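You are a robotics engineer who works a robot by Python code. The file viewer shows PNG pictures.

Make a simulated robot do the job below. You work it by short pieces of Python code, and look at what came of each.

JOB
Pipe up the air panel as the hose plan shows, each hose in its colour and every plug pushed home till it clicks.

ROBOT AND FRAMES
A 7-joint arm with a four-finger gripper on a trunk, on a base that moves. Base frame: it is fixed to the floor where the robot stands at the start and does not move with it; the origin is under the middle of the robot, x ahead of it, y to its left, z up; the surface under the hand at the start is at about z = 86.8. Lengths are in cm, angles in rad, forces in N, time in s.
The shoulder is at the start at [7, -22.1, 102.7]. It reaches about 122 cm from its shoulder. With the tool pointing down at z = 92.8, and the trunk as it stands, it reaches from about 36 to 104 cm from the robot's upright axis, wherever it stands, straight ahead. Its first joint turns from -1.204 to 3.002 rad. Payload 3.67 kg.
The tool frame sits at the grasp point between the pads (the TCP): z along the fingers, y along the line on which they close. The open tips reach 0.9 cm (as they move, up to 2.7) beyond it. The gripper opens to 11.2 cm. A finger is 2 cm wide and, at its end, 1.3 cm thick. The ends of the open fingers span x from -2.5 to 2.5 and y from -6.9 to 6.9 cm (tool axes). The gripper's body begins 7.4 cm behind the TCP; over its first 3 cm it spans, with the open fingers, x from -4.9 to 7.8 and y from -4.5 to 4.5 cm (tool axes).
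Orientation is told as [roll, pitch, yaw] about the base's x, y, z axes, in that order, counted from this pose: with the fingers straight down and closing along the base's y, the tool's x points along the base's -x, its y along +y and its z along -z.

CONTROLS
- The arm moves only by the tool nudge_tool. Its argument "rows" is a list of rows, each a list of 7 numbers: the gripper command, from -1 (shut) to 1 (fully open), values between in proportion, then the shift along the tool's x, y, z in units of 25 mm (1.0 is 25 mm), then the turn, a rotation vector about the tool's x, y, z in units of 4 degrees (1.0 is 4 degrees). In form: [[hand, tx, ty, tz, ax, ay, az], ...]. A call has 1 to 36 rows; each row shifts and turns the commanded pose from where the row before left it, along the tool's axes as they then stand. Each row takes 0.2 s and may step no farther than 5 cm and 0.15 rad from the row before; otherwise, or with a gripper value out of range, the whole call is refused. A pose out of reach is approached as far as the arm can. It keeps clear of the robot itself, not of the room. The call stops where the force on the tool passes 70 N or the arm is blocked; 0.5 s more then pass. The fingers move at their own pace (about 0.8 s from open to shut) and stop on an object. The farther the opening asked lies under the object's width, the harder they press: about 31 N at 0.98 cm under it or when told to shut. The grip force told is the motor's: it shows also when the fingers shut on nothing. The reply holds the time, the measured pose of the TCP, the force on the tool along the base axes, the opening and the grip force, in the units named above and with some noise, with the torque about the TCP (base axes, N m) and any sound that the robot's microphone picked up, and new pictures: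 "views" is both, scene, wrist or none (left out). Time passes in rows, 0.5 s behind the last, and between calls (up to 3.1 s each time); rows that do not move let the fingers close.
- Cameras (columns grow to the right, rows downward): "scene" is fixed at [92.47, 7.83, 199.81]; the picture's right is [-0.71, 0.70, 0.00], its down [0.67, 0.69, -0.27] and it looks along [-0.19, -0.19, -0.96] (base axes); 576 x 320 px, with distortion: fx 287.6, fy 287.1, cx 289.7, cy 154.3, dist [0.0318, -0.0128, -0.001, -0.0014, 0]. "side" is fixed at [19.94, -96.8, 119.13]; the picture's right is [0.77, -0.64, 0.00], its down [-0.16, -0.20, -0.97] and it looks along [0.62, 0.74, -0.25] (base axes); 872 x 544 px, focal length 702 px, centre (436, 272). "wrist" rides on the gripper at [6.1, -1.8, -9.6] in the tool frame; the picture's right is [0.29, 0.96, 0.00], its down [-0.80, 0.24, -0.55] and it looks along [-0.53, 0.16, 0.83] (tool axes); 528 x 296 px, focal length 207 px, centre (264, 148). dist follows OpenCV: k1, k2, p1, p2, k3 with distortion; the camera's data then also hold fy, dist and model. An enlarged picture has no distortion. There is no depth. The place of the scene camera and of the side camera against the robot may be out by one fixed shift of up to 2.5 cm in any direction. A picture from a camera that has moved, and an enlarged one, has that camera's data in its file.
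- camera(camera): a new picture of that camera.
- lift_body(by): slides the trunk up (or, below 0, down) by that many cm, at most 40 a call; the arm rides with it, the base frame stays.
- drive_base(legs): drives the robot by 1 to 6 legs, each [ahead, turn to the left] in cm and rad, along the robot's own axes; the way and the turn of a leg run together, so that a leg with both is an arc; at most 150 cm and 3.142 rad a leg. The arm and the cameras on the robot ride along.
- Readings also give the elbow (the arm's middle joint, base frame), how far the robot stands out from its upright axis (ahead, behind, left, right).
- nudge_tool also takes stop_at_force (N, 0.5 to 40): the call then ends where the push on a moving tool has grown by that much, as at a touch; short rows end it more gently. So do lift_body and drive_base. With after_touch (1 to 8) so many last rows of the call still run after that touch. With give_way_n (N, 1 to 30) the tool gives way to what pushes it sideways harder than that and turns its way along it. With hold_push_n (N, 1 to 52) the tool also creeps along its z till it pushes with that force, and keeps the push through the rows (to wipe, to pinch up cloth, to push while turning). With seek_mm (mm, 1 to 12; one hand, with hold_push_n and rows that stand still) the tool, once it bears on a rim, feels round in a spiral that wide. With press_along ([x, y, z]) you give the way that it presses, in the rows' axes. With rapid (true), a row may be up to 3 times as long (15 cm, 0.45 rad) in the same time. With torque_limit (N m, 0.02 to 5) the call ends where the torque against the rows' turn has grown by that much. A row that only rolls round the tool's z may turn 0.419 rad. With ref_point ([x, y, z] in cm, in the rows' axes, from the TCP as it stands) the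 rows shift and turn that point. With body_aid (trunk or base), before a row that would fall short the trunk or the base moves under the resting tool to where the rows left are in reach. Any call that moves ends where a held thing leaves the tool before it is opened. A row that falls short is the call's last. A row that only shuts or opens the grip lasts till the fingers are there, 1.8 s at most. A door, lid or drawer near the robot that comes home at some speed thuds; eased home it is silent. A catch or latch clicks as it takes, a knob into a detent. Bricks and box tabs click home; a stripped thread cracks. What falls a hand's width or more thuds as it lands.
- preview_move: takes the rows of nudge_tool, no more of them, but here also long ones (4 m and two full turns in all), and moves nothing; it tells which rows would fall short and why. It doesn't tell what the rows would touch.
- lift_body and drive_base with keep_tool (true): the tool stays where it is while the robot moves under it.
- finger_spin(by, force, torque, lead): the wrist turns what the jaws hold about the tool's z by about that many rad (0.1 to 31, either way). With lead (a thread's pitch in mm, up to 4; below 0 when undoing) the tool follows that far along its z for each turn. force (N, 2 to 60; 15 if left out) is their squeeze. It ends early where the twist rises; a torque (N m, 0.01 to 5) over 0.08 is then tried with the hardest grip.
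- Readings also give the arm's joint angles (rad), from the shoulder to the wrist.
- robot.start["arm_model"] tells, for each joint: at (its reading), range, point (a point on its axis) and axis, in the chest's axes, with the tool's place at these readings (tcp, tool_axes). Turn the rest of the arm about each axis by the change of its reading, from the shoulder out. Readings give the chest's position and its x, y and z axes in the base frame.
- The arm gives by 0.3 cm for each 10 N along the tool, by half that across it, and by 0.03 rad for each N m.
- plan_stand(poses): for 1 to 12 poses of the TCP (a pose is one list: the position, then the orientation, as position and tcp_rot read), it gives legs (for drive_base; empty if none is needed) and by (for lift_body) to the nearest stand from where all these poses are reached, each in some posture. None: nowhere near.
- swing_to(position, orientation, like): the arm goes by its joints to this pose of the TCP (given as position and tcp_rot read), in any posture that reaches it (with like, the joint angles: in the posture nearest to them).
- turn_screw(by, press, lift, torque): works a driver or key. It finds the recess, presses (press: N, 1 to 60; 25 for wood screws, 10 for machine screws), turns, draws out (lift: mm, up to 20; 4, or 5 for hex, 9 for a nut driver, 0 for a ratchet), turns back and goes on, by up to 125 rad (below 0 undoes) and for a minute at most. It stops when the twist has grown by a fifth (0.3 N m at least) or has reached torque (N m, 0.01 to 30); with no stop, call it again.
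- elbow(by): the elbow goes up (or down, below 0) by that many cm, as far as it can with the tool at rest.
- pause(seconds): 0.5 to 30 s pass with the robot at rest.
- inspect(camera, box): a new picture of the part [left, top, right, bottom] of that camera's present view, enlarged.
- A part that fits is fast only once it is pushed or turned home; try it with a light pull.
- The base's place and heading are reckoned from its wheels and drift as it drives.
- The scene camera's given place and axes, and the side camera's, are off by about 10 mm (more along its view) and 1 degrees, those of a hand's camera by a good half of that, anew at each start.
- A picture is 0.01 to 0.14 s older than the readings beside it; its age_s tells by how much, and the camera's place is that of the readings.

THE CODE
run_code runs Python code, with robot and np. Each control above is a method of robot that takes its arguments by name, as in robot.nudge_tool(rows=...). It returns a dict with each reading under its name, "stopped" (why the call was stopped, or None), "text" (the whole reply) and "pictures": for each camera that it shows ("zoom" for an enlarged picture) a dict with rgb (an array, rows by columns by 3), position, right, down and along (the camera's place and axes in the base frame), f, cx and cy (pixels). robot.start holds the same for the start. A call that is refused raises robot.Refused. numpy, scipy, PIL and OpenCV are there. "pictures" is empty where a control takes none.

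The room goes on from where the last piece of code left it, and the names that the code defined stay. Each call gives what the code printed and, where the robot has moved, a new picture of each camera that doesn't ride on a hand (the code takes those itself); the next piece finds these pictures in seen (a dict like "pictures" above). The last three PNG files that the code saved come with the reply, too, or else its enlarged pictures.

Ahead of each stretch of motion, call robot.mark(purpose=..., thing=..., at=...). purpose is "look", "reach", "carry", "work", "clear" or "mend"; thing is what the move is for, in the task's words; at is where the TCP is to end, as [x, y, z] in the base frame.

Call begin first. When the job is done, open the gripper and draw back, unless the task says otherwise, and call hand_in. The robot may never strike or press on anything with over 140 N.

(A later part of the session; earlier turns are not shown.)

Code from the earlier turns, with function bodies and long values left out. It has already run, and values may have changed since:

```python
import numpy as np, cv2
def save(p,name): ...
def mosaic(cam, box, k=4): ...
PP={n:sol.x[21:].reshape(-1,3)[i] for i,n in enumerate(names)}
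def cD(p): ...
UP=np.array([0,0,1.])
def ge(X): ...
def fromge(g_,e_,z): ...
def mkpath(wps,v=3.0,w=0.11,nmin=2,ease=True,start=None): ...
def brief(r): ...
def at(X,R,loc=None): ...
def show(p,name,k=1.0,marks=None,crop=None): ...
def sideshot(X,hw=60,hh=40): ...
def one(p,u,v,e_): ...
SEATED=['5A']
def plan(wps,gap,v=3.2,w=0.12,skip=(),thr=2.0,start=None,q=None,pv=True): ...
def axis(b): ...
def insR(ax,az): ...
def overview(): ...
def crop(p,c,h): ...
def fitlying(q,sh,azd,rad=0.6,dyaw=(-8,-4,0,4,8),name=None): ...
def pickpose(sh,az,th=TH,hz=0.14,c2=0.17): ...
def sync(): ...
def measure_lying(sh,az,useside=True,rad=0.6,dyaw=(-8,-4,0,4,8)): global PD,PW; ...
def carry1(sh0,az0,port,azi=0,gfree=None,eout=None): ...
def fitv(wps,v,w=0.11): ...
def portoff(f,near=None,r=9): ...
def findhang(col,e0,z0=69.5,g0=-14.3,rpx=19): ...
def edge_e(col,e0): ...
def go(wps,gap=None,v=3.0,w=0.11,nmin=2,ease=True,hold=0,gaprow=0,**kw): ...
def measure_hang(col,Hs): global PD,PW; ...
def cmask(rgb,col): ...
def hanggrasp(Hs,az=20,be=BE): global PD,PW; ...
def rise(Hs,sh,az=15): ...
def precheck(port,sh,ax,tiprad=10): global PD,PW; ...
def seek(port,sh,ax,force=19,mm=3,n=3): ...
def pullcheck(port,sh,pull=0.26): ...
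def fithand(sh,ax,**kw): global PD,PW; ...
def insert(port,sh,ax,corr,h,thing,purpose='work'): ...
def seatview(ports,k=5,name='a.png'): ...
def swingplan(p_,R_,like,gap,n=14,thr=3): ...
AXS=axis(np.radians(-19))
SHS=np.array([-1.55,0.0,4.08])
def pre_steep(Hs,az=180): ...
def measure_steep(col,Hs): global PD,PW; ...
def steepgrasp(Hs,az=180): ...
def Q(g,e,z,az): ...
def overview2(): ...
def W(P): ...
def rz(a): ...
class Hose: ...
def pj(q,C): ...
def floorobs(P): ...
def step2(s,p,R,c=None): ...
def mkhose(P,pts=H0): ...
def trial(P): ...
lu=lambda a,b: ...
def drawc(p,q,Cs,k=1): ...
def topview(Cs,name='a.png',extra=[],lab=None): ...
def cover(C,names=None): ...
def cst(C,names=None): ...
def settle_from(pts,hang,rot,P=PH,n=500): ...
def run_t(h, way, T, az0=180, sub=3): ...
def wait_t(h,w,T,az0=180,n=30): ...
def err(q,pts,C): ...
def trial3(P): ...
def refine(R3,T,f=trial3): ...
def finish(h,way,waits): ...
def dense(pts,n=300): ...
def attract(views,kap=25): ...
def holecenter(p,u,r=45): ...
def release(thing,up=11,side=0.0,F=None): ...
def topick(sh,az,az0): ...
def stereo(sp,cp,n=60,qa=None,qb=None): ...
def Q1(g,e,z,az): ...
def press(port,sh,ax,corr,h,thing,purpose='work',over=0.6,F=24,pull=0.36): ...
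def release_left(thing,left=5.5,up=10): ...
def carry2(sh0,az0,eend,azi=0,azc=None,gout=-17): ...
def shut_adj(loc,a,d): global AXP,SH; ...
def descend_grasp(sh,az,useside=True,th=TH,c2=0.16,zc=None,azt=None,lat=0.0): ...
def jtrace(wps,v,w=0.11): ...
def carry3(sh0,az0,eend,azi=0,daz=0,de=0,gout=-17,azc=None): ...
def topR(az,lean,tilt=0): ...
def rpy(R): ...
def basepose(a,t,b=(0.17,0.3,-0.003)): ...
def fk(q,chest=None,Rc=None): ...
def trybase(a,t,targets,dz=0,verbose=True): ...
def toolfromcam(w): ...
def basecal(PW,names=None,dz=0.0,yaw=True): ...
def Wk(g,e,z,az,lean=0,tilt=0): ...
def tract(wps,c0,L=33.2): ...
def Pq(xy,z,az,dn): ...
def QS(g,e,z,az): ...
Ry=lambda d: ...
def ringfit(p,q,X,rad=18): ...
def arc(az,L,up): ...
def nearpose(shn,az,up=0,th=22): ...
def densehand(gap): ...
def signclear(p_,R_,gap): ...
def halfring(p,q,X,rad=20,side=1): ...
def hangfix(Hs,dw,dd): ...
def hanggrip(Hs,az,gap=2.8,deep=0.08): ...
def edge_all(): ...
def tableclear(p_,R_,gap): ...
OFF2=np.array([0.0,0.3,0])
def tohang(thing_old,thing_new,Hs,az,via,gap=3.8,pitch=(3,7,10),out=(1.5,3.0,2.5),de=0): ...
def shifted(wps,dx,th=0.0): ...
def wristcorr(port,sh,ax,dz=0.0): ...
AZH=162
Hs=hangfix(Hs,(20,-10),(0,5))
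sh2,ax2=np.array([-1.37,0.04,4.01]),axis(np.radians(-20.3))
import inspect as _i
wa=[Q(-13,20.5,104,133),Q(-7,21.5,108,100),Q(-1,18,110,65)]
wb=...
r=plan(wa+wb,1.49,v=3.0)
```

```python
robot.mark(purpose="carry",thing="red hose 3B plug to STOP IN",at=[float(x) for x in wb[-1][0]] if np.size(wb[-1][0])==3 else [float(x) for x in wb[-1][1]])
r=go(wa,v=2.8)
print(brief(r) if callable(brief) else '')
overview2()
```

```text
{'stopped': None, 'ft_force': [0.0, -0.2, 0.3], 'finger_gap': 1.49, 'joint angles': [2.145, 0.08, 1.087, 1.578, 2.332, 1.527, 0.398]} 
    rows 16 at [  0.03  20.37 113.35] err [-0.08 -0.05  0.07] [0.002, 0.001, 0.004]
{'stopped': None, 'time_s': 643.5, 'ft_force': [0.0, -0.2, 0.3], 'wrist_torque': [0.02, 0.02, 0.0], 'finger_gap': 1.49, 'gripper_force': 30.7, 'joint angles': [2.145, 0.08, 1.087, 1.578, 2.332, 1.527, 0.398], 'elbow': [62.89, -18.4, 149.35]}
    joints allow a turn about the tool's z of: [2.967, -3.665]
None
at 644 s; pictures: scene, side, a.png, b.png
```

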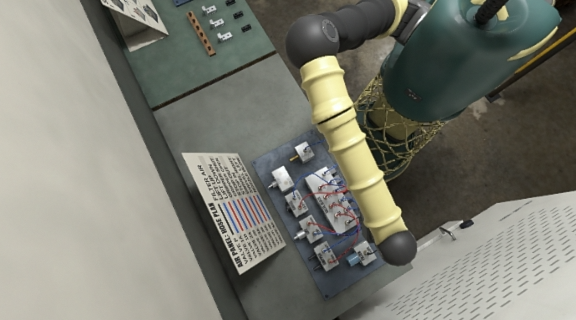

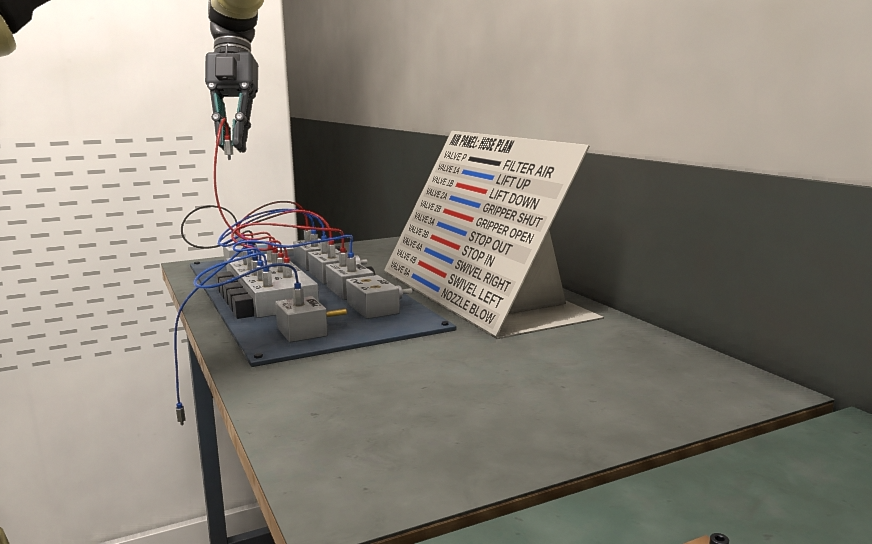

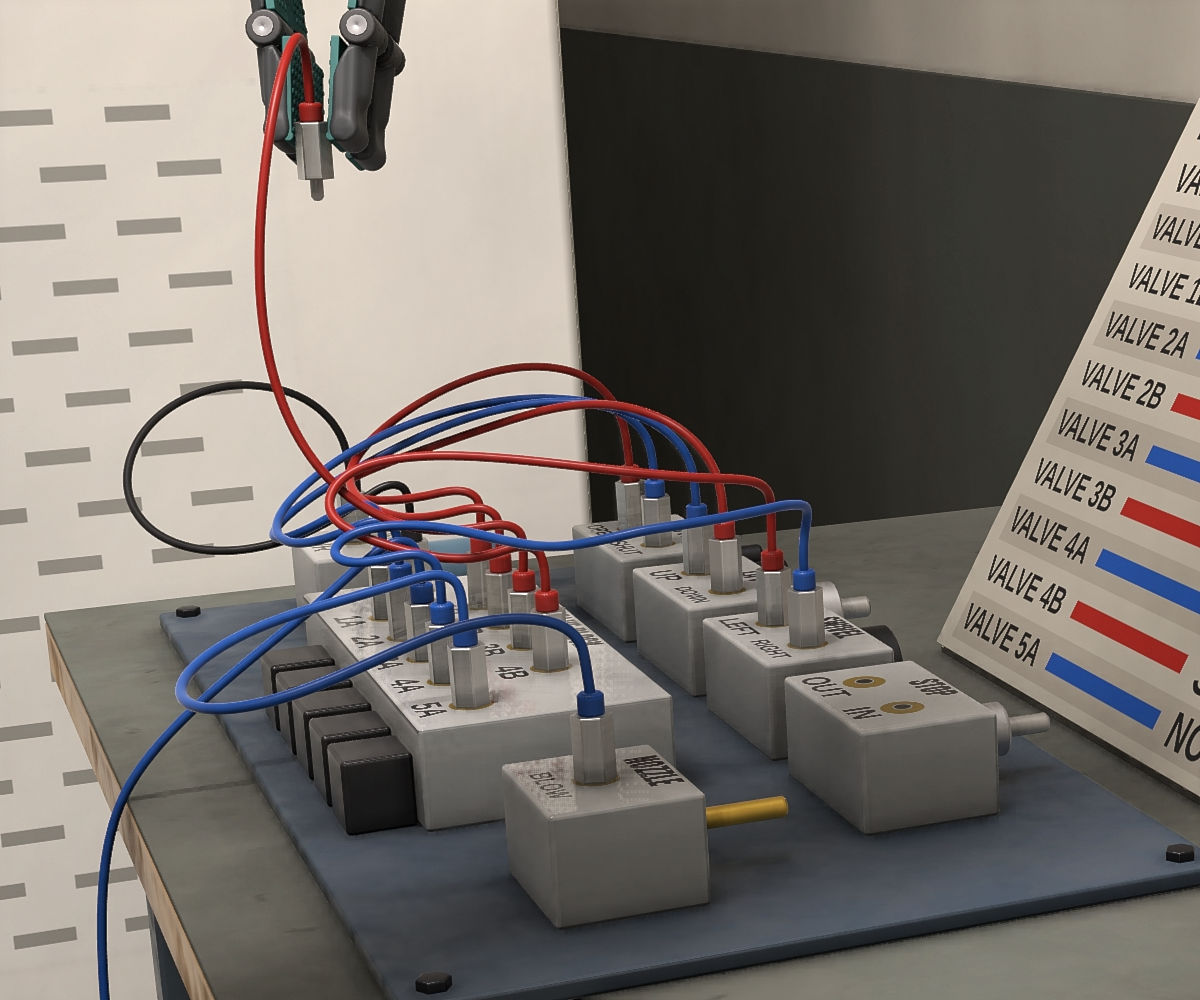

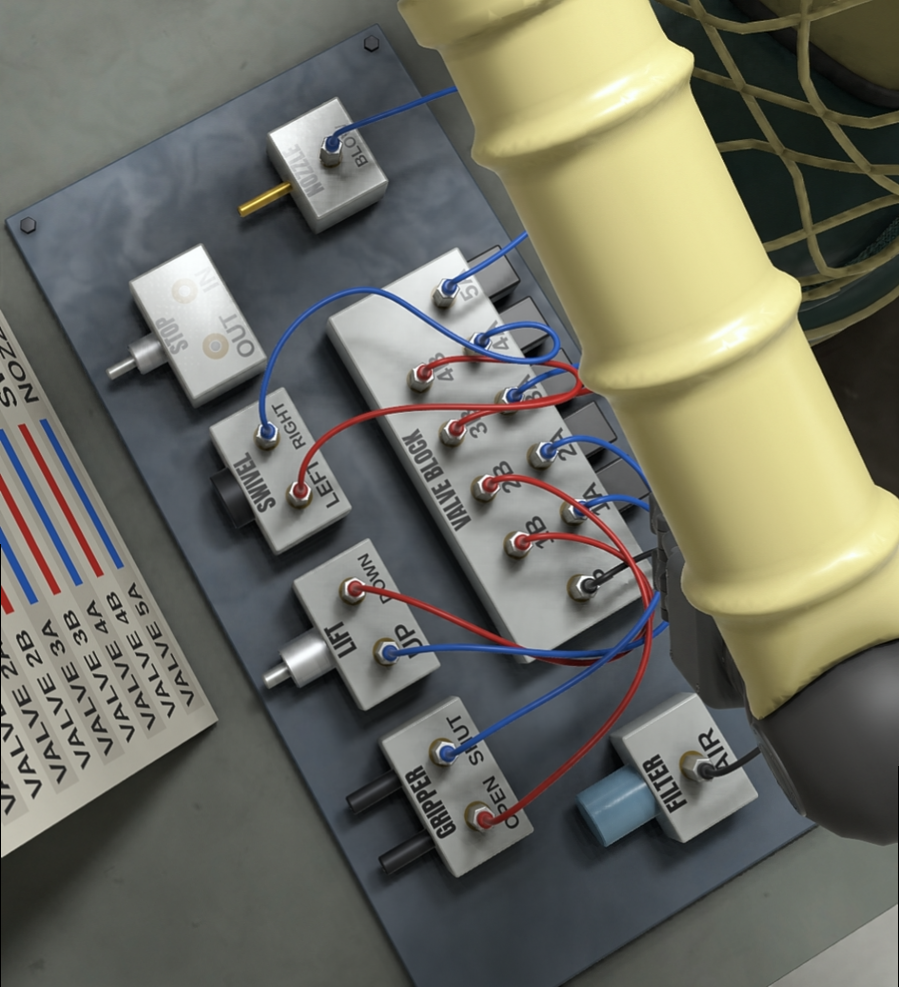

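```python
r=robot.camera(camera="wrist"); p=r['pictures']['wrist']
from PIL import Image
Image.fromarray(p['rgb']).resize((1584,888),Image.LANCZOS).save('a.png')
r=robot.inspect(camera="side",box=[200,190,320,290]); Image.fromarray(r['pictures']['zoom']['rgb']).resize((1200,1000),Image.LANCZOS).save('b.png') 
```

```text
at 644 s; pictures: a.png, b.png
```

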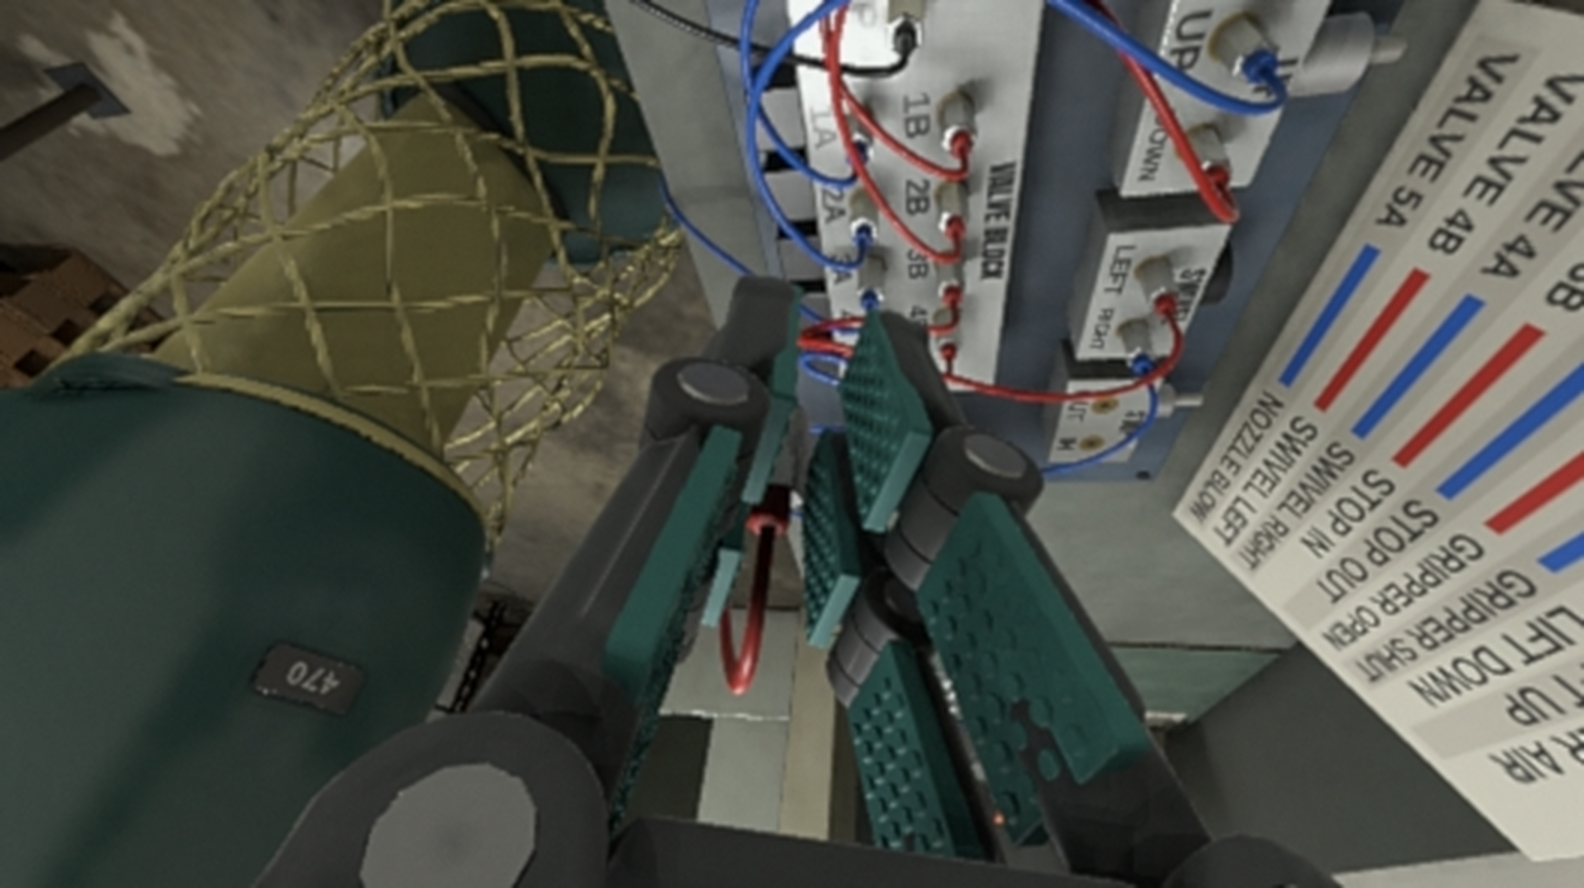

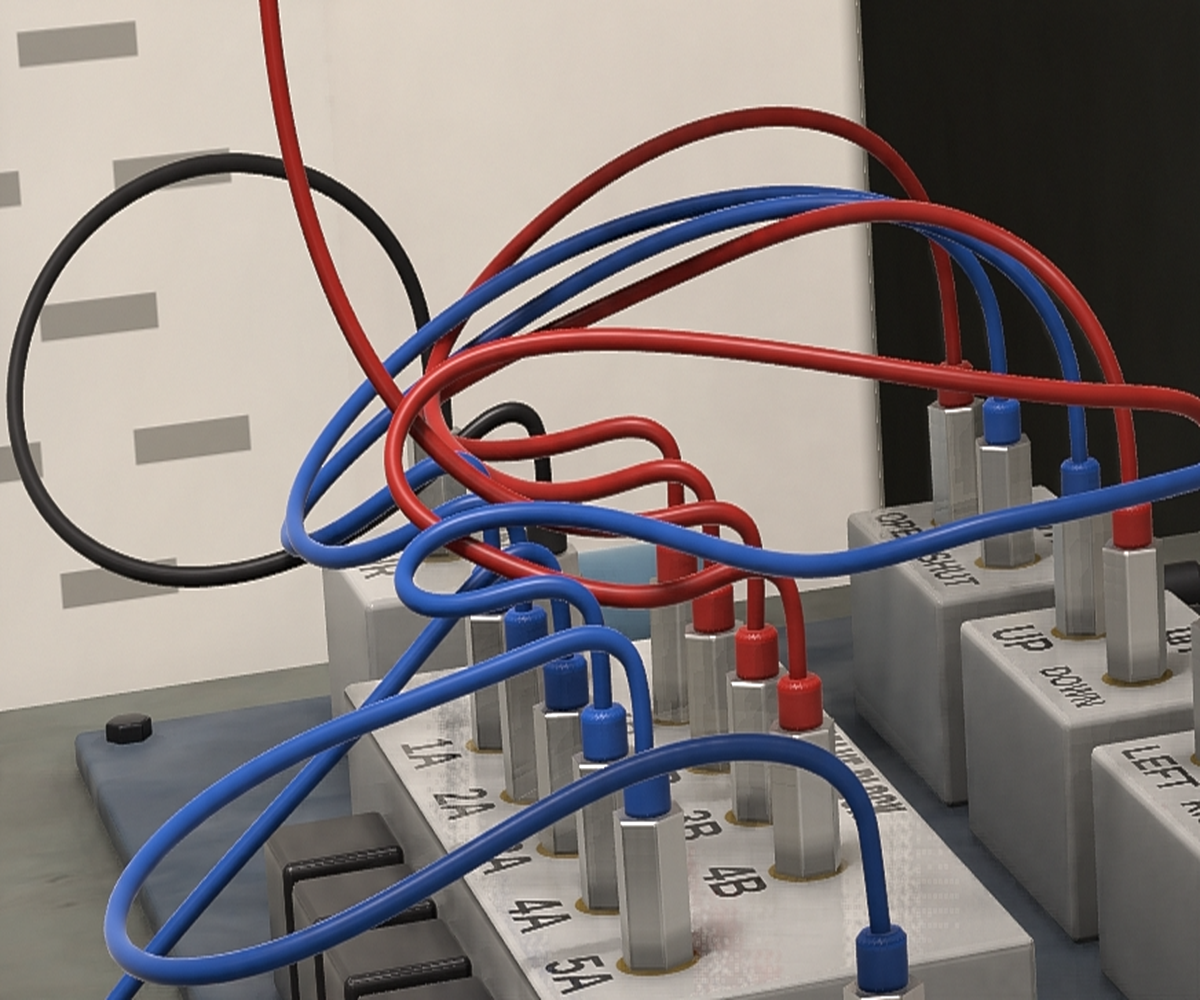

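```python
r=go(wb,v=2.5)
overview2()
corr,hh,cw=precheck('IN',sh2,ax2)
```

```text
{'stopped': None, 'ft_force': [0.1, 0.4, -1.0], 'finger_gap': 1.49, 'joint angles': [2.222, 0.639, 0.515, 1.84, 2.468, 0.841, 1.581]} 
    rows 24 at [ 16.31 -10.12  96.25] err [-0.22  0.09 -0.08] [-0.001, 0.003, -0.002]
ports seen {}
wrist: tip-port [-0.23  0.39] tilt [-0.15 -0.08] screw [2. 0.] 0.81
side: lateral -0.37 (wrist says -0.41 ) n [ 0.83 -0.56] shoulder height 1.93 (arm says 1.93 ) score 1.0
correction [ 0.21 -0.38]
at 649 s; pictures: scene, side, b.png, a.png
```

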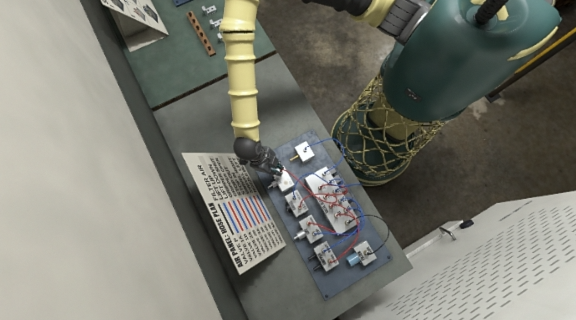

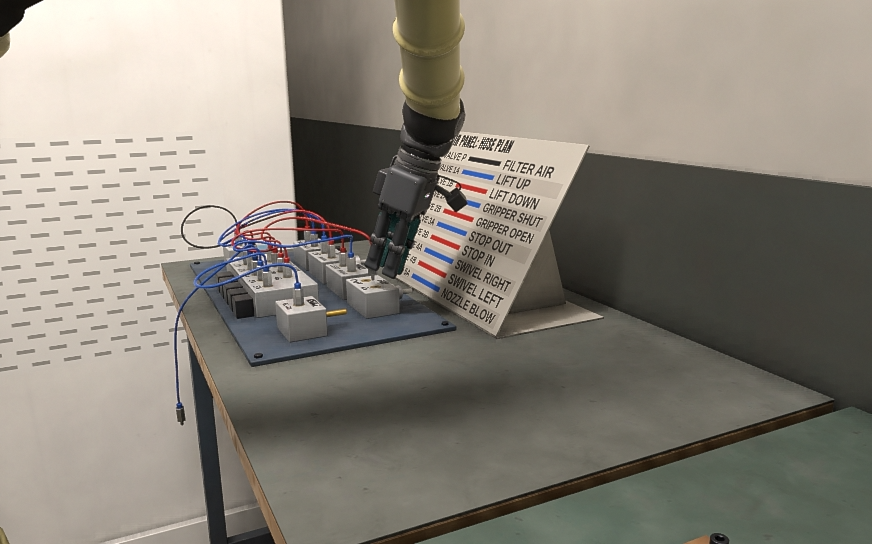

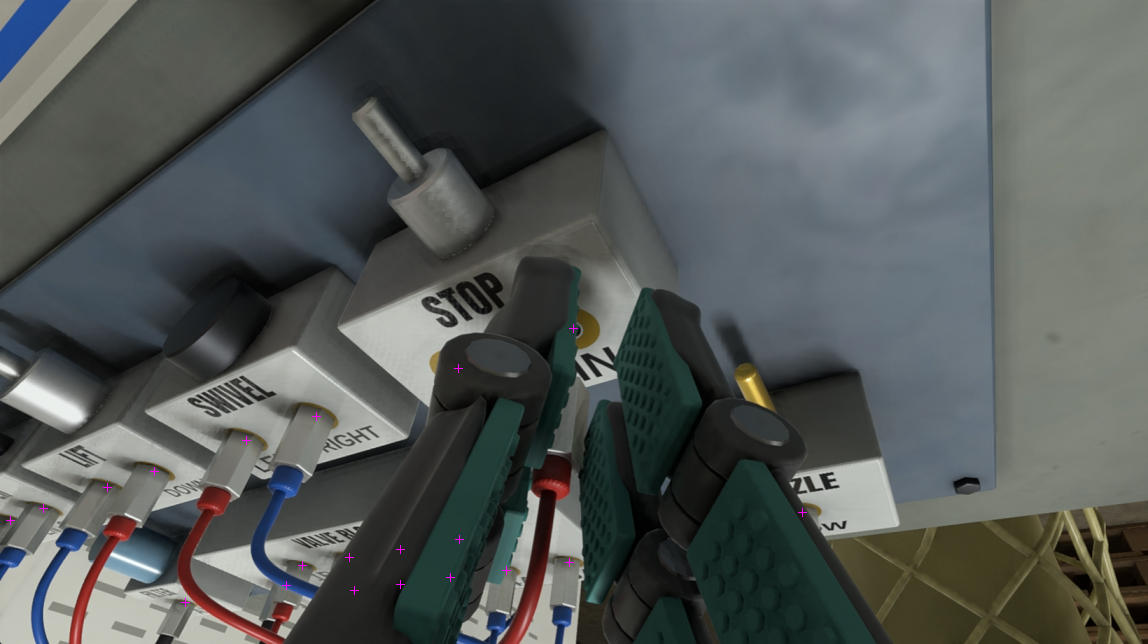

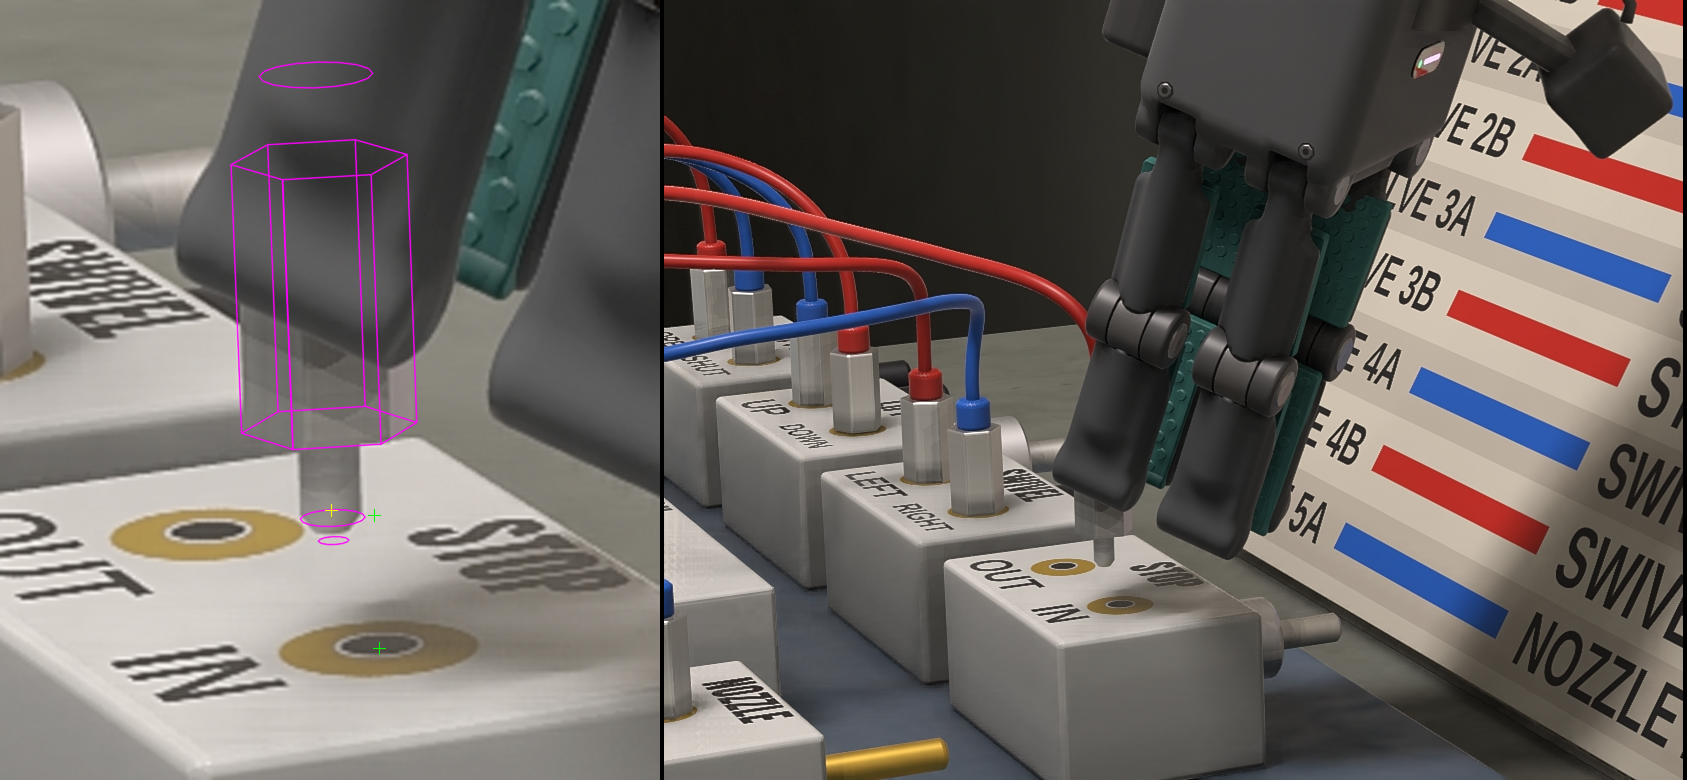

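```python
print(corr,hh,cw)
cw2=wristcorr('IN',sh2,ax2); print(cw2)
r=robot.inspect(camera="wrist",box=[225,120,305,200]); Image.fromarray(r['pictures']['zoom']['rgb']).resize((900,900),Image.LANCZOS).save('b.png')
print(ge(PP['IN']), PP['IN'])
```

```text
[ 0.21 -0.38] 1.9296062522722082 [ 0.23 -0.39]
ring [-5.  1.] 0.96 port offset [0.04 0.1 ] corr [ 0.27 -0.29]
[ 0.27 -0.29]
[14.69 -8.59 91.05] [ 79.24 -12.61  91.05]
at 649 s; pictures: a.png, b.png
```

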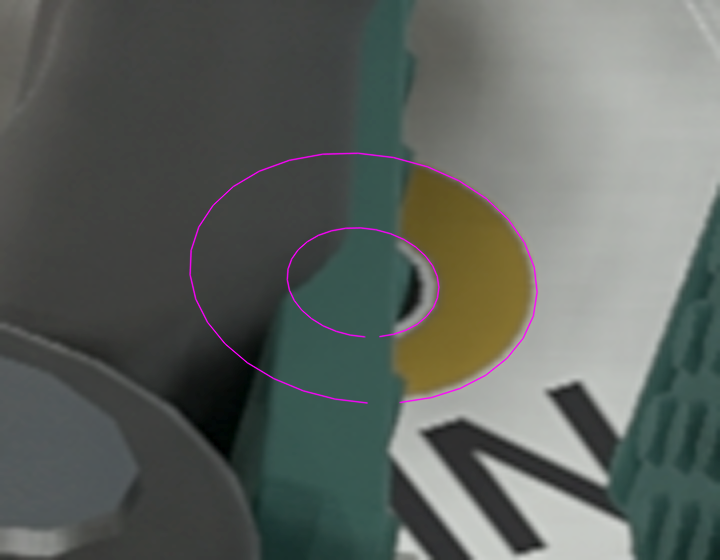

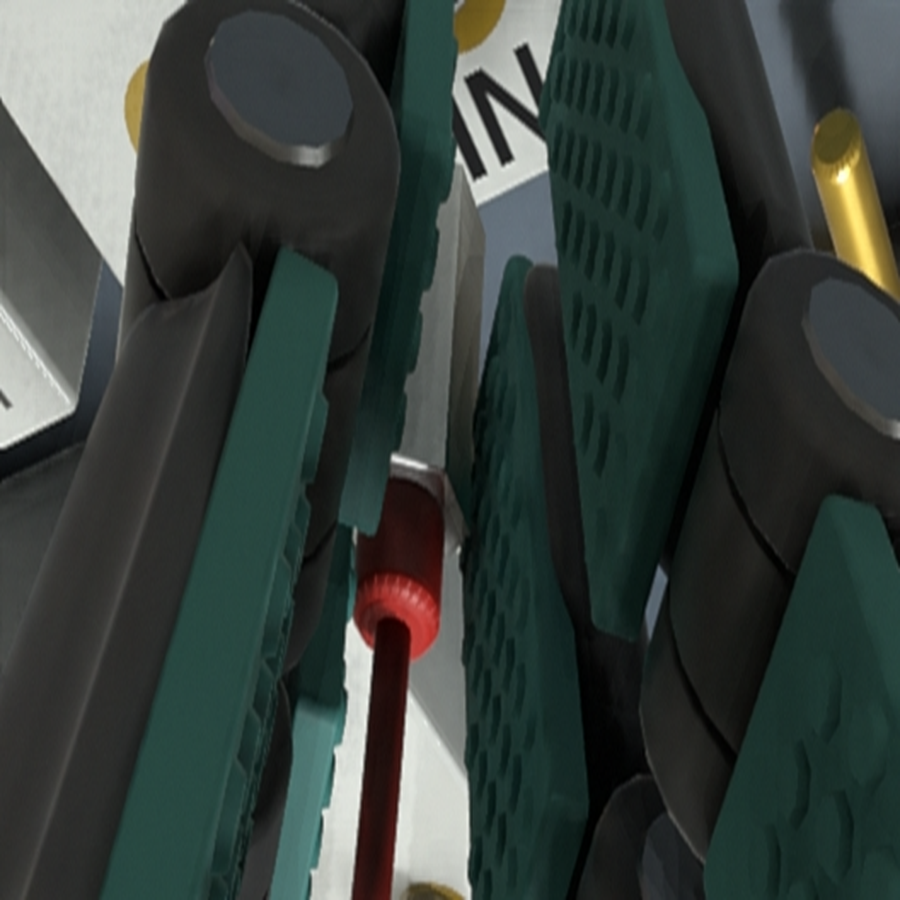

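```python
corr=np.array([0.25,-0.30])
press('IN',sh2,ax2,corr,hh,"red hose 3B plug in STOP IN")
print(SEATED)
overview2()
```

```text
{'stopped': None, 'ft_force': [1.0, -0.4, 9.4], 'finger_gap': 1.33} heard: snap shoulder [0.15 0.15 0.02] tilt [-0.1  0.6]
{'stopped': None, 'ft_force': [0.0, 3.0, -6.6], 'finger_gap': 1.33, 'joint angles': [2.19, 0.639, 0.513, 1.827, 2.457, 0.82, 1.573]} 
    rows 4 at [ 16.69 -10.3   94.44] err [-0.14  0.12 -0.04] [-0.0, 0.001, -0.002]
pull [-0.63, 2.27, -5.66] rose by 0.11 
['5A', 'BLOW', '4A', 'RIGHT', '4B', 'LEFT', '3A', '3B', '2A', 'P', 'AIR', '1A', '2B', '1B', 'DOWN', 'UP', 'OPEN', 'SHUT', 'IN']
at 652 s; pictures: scene, side, a.png, b.png
```

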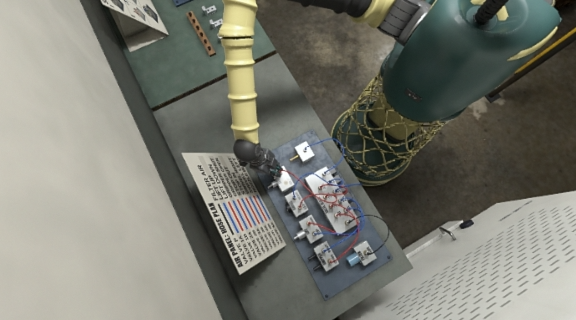

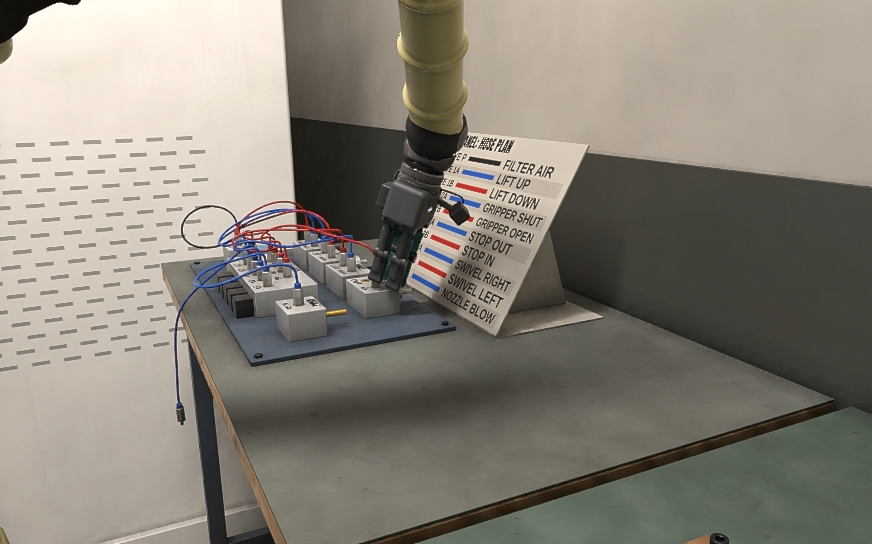

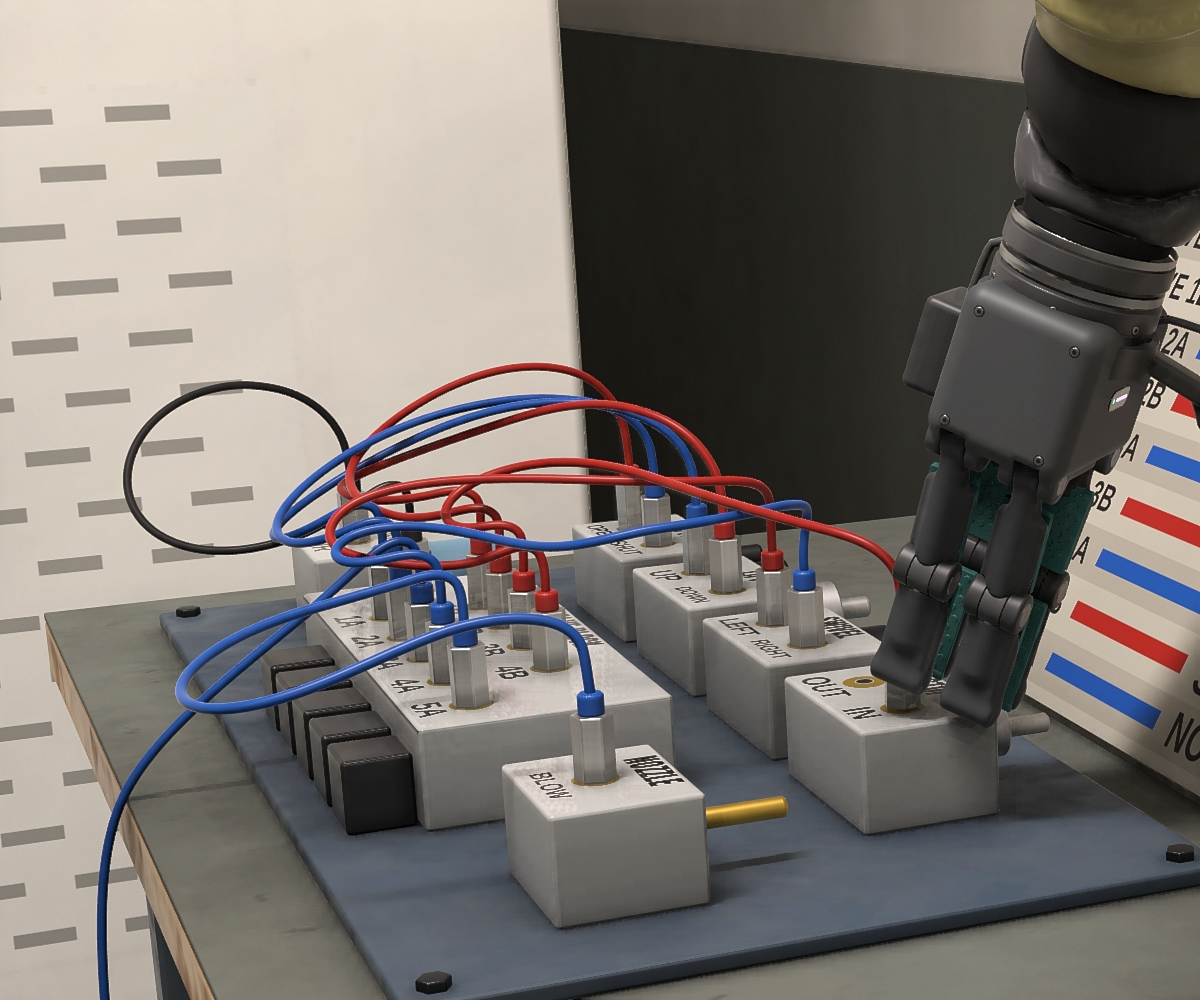

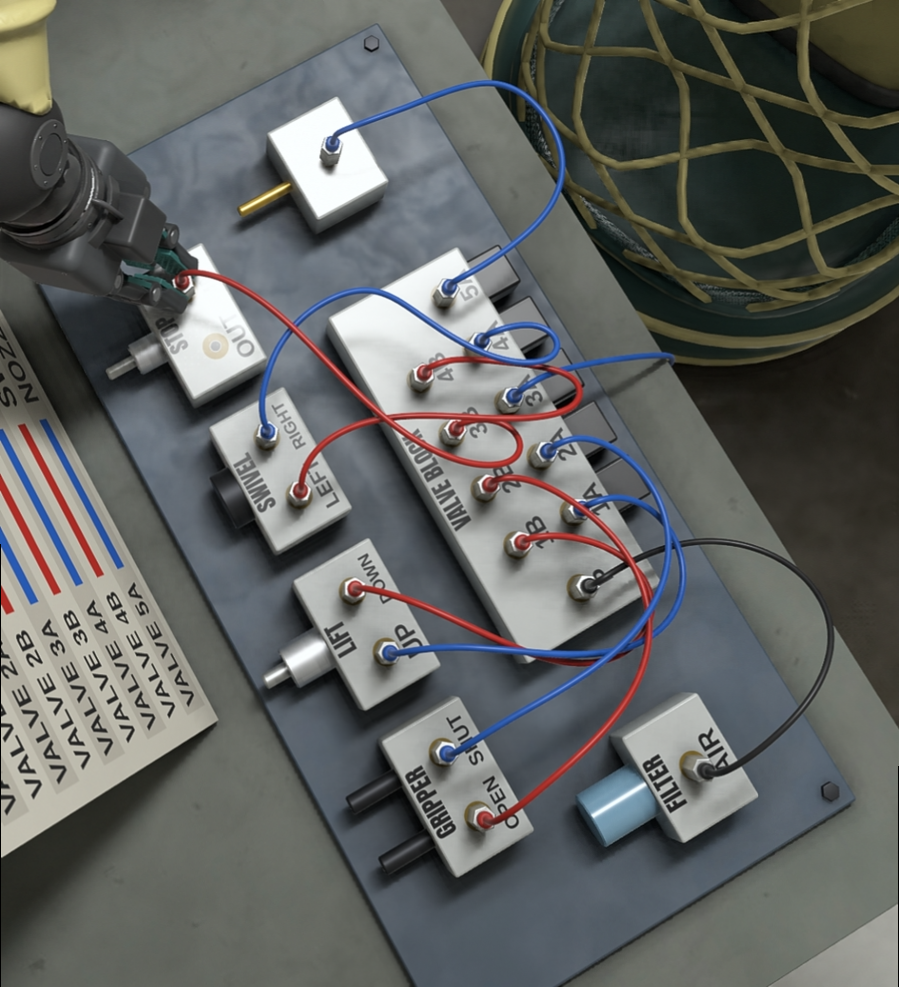

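```python
ea=edge_all(); print(ea)
pd=sideshot(fromge(-14.3,10.7,70),35,45); q=cD(pd); show(pd,'a.png',1.5)
print(pd['rgb'].shape)
```

```text
{'b': [10.05], 'r': []}
(544, 872, 3)
at 652 s; pictures: a.png
```

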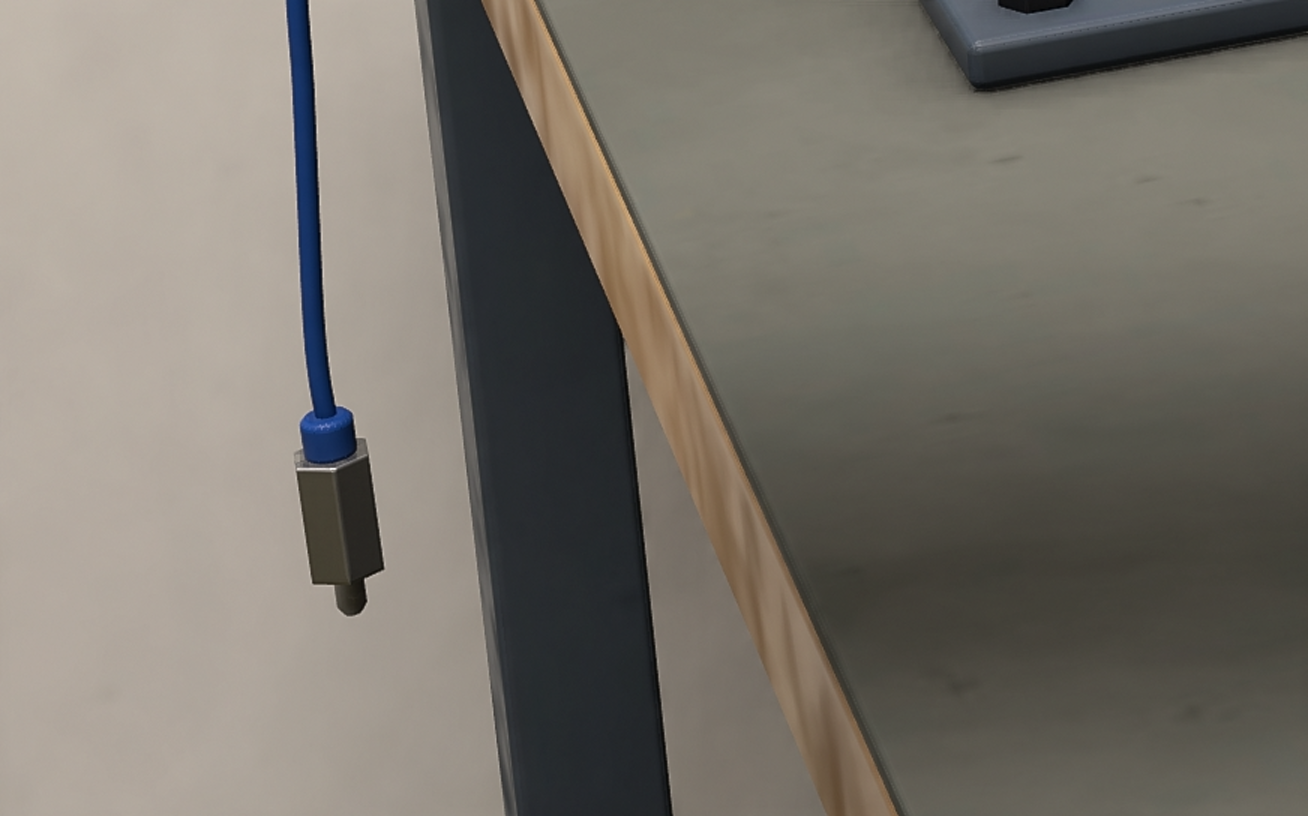

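```python
Hs=one(q,328/1.5,437/1.5,10.05+0.7)-2.75*UP+OFF2*0.6
print(ge(Hs),AZH)
print(QS(0,0,107,0)); print(Q(0,0,107,0))
```

```text
[-14.18  10.92  66.54] 162
(array([ 69.78,  -1.4 , 110.35]), array([[ 0.92, -0.24, -0.32],
       [-0.23, -0.97,  0.08],
       [-0.33,  0.  , -0.95]]))
(array([ 69.67,  -1.33, 110.29]), array([[ 0.91, -0.24, -0.34],
       [-0.23, -0.97,  0.08],
       [-0.35, -0.  , -0.94]]))
at 652 s; pictures: none, as the robot has not moved
```

```python
AZH=165
tohang("red hose 3B plug in STOP IN","blue hose 3A free plug",Hs,AZH,via=[QS(10,-3,109,5),QS(0,8,109,75),QS(-10,15.5,106,135)],gap=3.8)
```

```text
47 rows; end q [ 1.73 -0.24  0.73  2.06  1.17  1.06 -0.12] margin 0.15 j 2 err 0.0 step 0.1 min|q6| 0.83 elb [ 66.  -2. 128.]
   near: {('finger', 'act'): (1.87, 0)}
    every row is in reach
[[ 2.22  0.64  0.5   1.83  2.45  0.83  1.58]
 [ 2.42  0.6   0.5   1.83  2.43  1.02  1.56]
 [ 2.33  0.55  0.71  1.76  2.46  1.26  1.12]
 [ 2.25  0.43  0.86  1.75  2.4   1.39  0.74]
 [ 2.21  0.29  0.99  1.79  2.29  1.45  0.4 ]
 [ 2.19  0.18  1.11  1.85  2.14  1.47  0.06]
 [ 2.17  0.09  1.21  1.97  1.97  1.43 -0.25]
 [ 2.11 -0.07  1.22  2.16  1.76  1.3  -0.27]
 [ 1.94 -0.2   0.99  2.15  1.46  1.16 -0.2 ]
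 [ 1.75 -0.25  0.75  2.07  1.19  1.07 -0.13]]
{'stopped': None, 'time_s': 653.8, 'ft_force': [0.2, -1.2, 0.6], 'wrist_torque': [0.01, -0.01, 0.03], 'finger_gap': 2.2, 'gripper_force': 0.0, 'joint angles': [2.19, 0.639, 0.513, 1.829, 2.456, 0.817, 1.573], 'elbow': [57.33, -47.57, 144.7]}
    mean force: [0.52, -0.72, 0.12] | joints allow a turn about the tool's z of: [1.745, -4.887]
{'stopped': None, 'ft_force': [0.1, 0.5, -0.6], 'finger_gap': 2.2, 'joint angles': [2.424, 0.595, 0.471, 1.845, 2.416, 0.965, 1.656]} 
    rows 7 at [ 18.59 -12.07 107.06] err [ 0.13 -0.03  0.12] [0.001, 0.001, 0.002]
{'stopped': None, 'ft_force': [-0.5, -1.4, 0.2], 'finger_gap': 3.79, 'joint angles': [1.684, -0.192, 0.768, 2.066, 1.152, 1.127, -0.164]} 
    rows 43 at [-20.44  12.29  70.57] err [-0.15 -0.26  0.28] [-0.003, 0.004, 0.004]
screw [4. 1.] 0.77
at 665 s; pictures: scene, side, a.png, b.png
```

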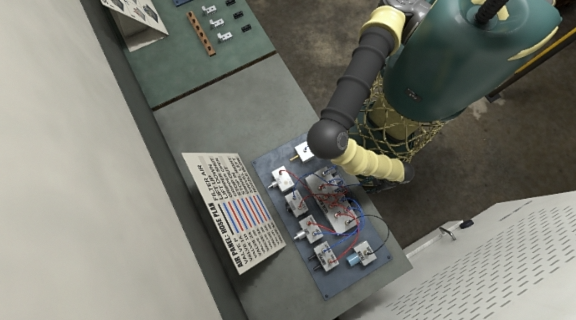

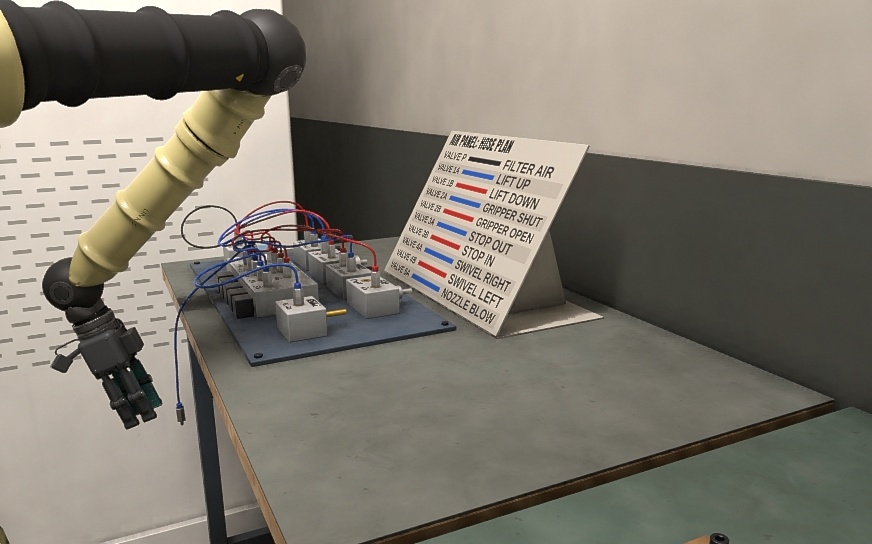

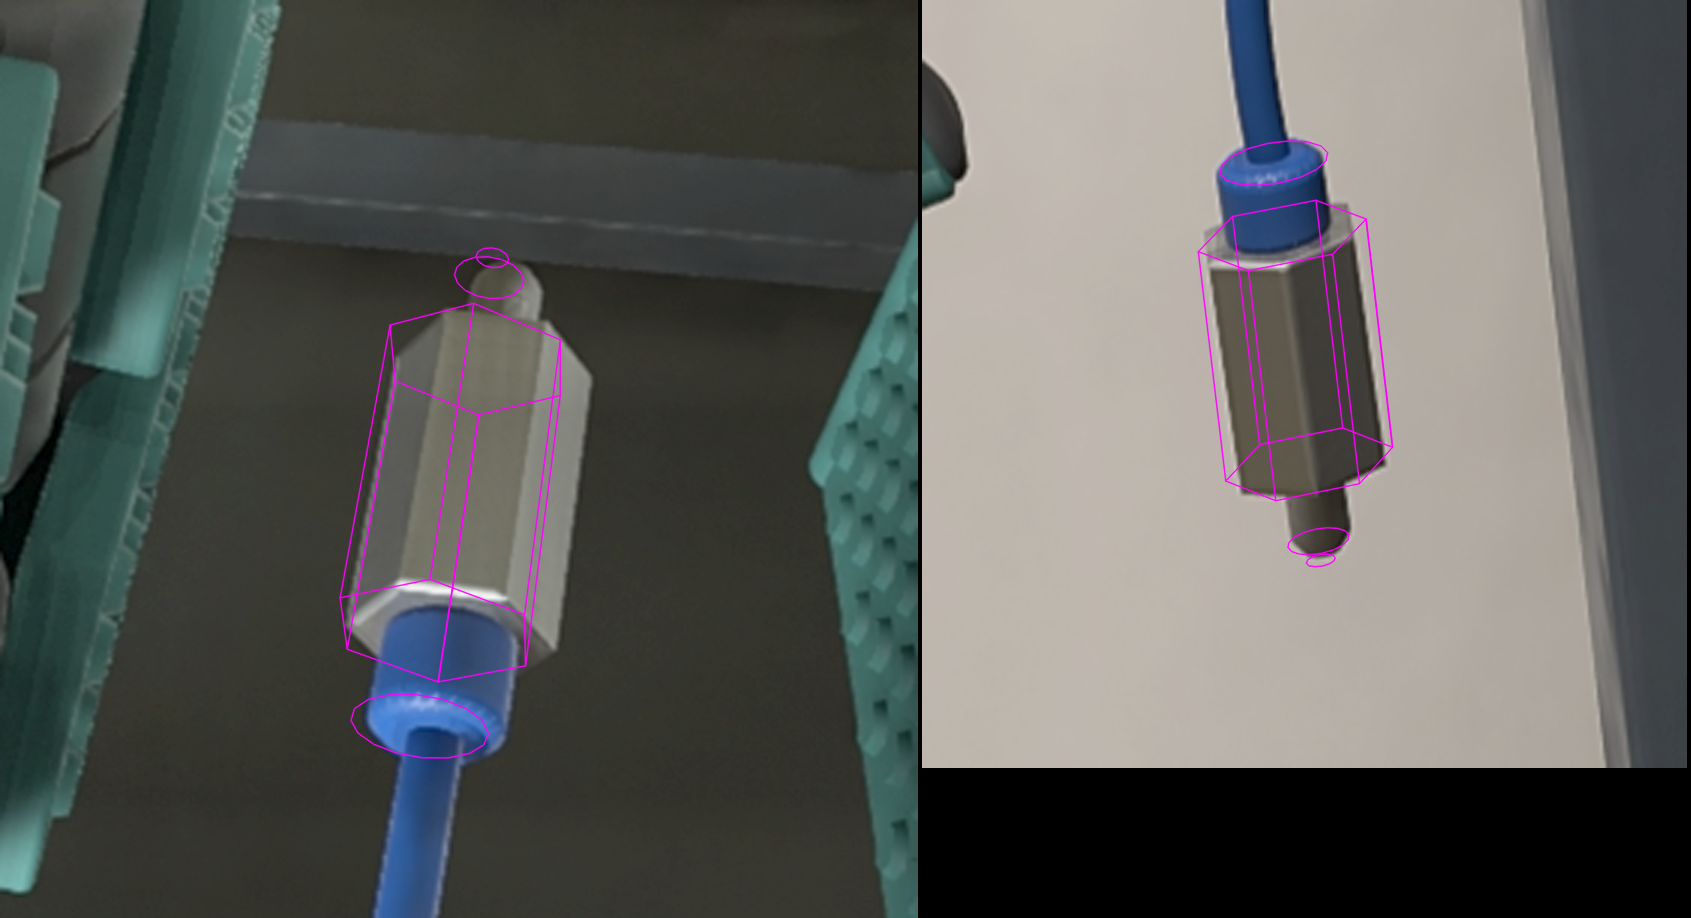

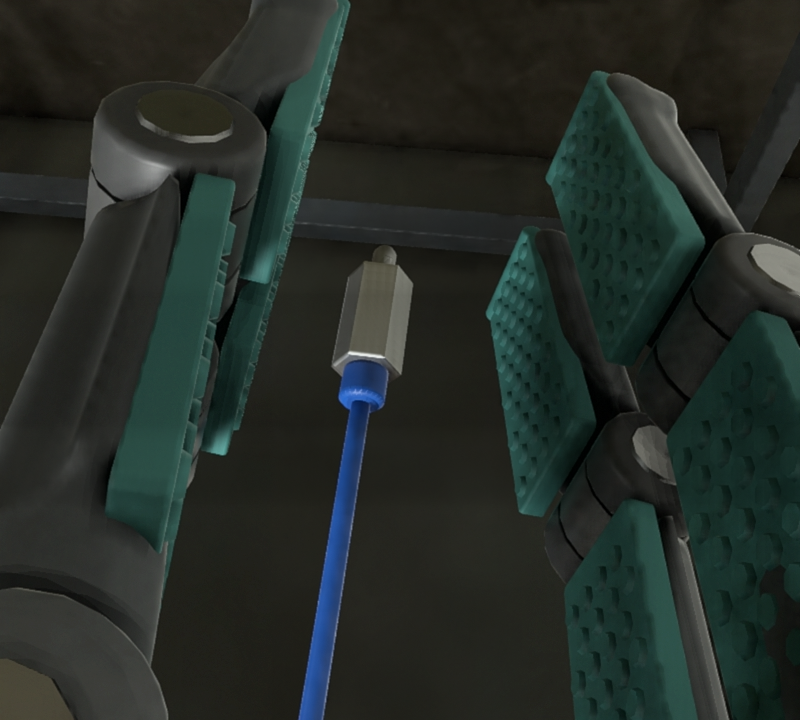

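```python
Hs=hangfix(Hs,(16,6),(-2,-2))
```

```text
shoulder [-14.18  11.03  66.54] [0.03 0.03]
at 665 s; pictures: none, as the robot has not moved
```

```python
for az in (148,152,165,178,182):
    p_,R_=at(Hs,insR(AXS,az),SHS)
    print(az,tableclear(p_,R_,2.7))
    pe,q1=plan([(p_,R_)],2.7,v=1.3,pv=False)
```

```text
148 {'finger': 9.94, 'knuckle': 8.56, 'prox': 4.95, 'body': 3.09, 'cam': 11.94, 'wrist': 4.93, 'box': 2.49}
5 rows; end q [ 1.66 -0.13  0.79  1.99  1.26  1.15 -0.05] margin 0.22 j 2 err 0.0 step 0.04 min|q6| 1.13 elb [ 69.  -8. 125.]
   near: {}
152 {'finger': 9.98, 'knuckle': 8.61, 'prox': 5.12, 'body': 3.47, 'cam': 12.24, 'wrist': 5.2, 'box': 2.67}
5 rows; end q [ 1.67 -0.13  0.78  2.    1.23  1.13 -0.09] margin 0.22 j 2 err 0.0 step 0.03 min|q6| 1.13 elb [ 68.  -7. 125.]
   near: {}
165 {'finger': 10.12, 'knuckle': 8.81, 'prox': 5.77, 'body': 4.63, 'cam': 12.84, 'wrist': 5.85, 'box': 3.26}
5 rows; end q [ 1.7  -0.15  0.74  2.05  1.13  1.09 -0.2 ] margin 0.21 j 2 err 0.0 step 0.02 min|q6| 1.09 elb [ 68.  -7. 126.]
   near: {}
178 {'finger': 10.3, 'knuckle': 9.08, 'prox': 6.49, 'body': 5.68, 'cam': 12.88, 'wrist': 6.11, 'box': 3.8}
5 rows; end q [ 1.72 -0.16  0.7   2.09  1.02  1.04 -0.32] margin 0.21 j 2 err 0.0 step 0.05 min|q6| 1.04 elb [ 68.  -6. 128.]
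   near: {}
182 {'finger': 10.3, 'knuckle': 9.08, 'prox': 6.49, 'body': 5.68, 'cam': 12.78, 'wrist': 6.11, 'box': 3.8}
5 rows; end q [ 1.73 -0.16  0.69  2.11  0.99  1.02 -0.36] margin 0.21 j 2 err 0.0 step 0.06 min|q6| 1.02 elb [ 68.  -6. 128.]
   near: {}
at 665 s; pictures: none, as the robot has not moved
```

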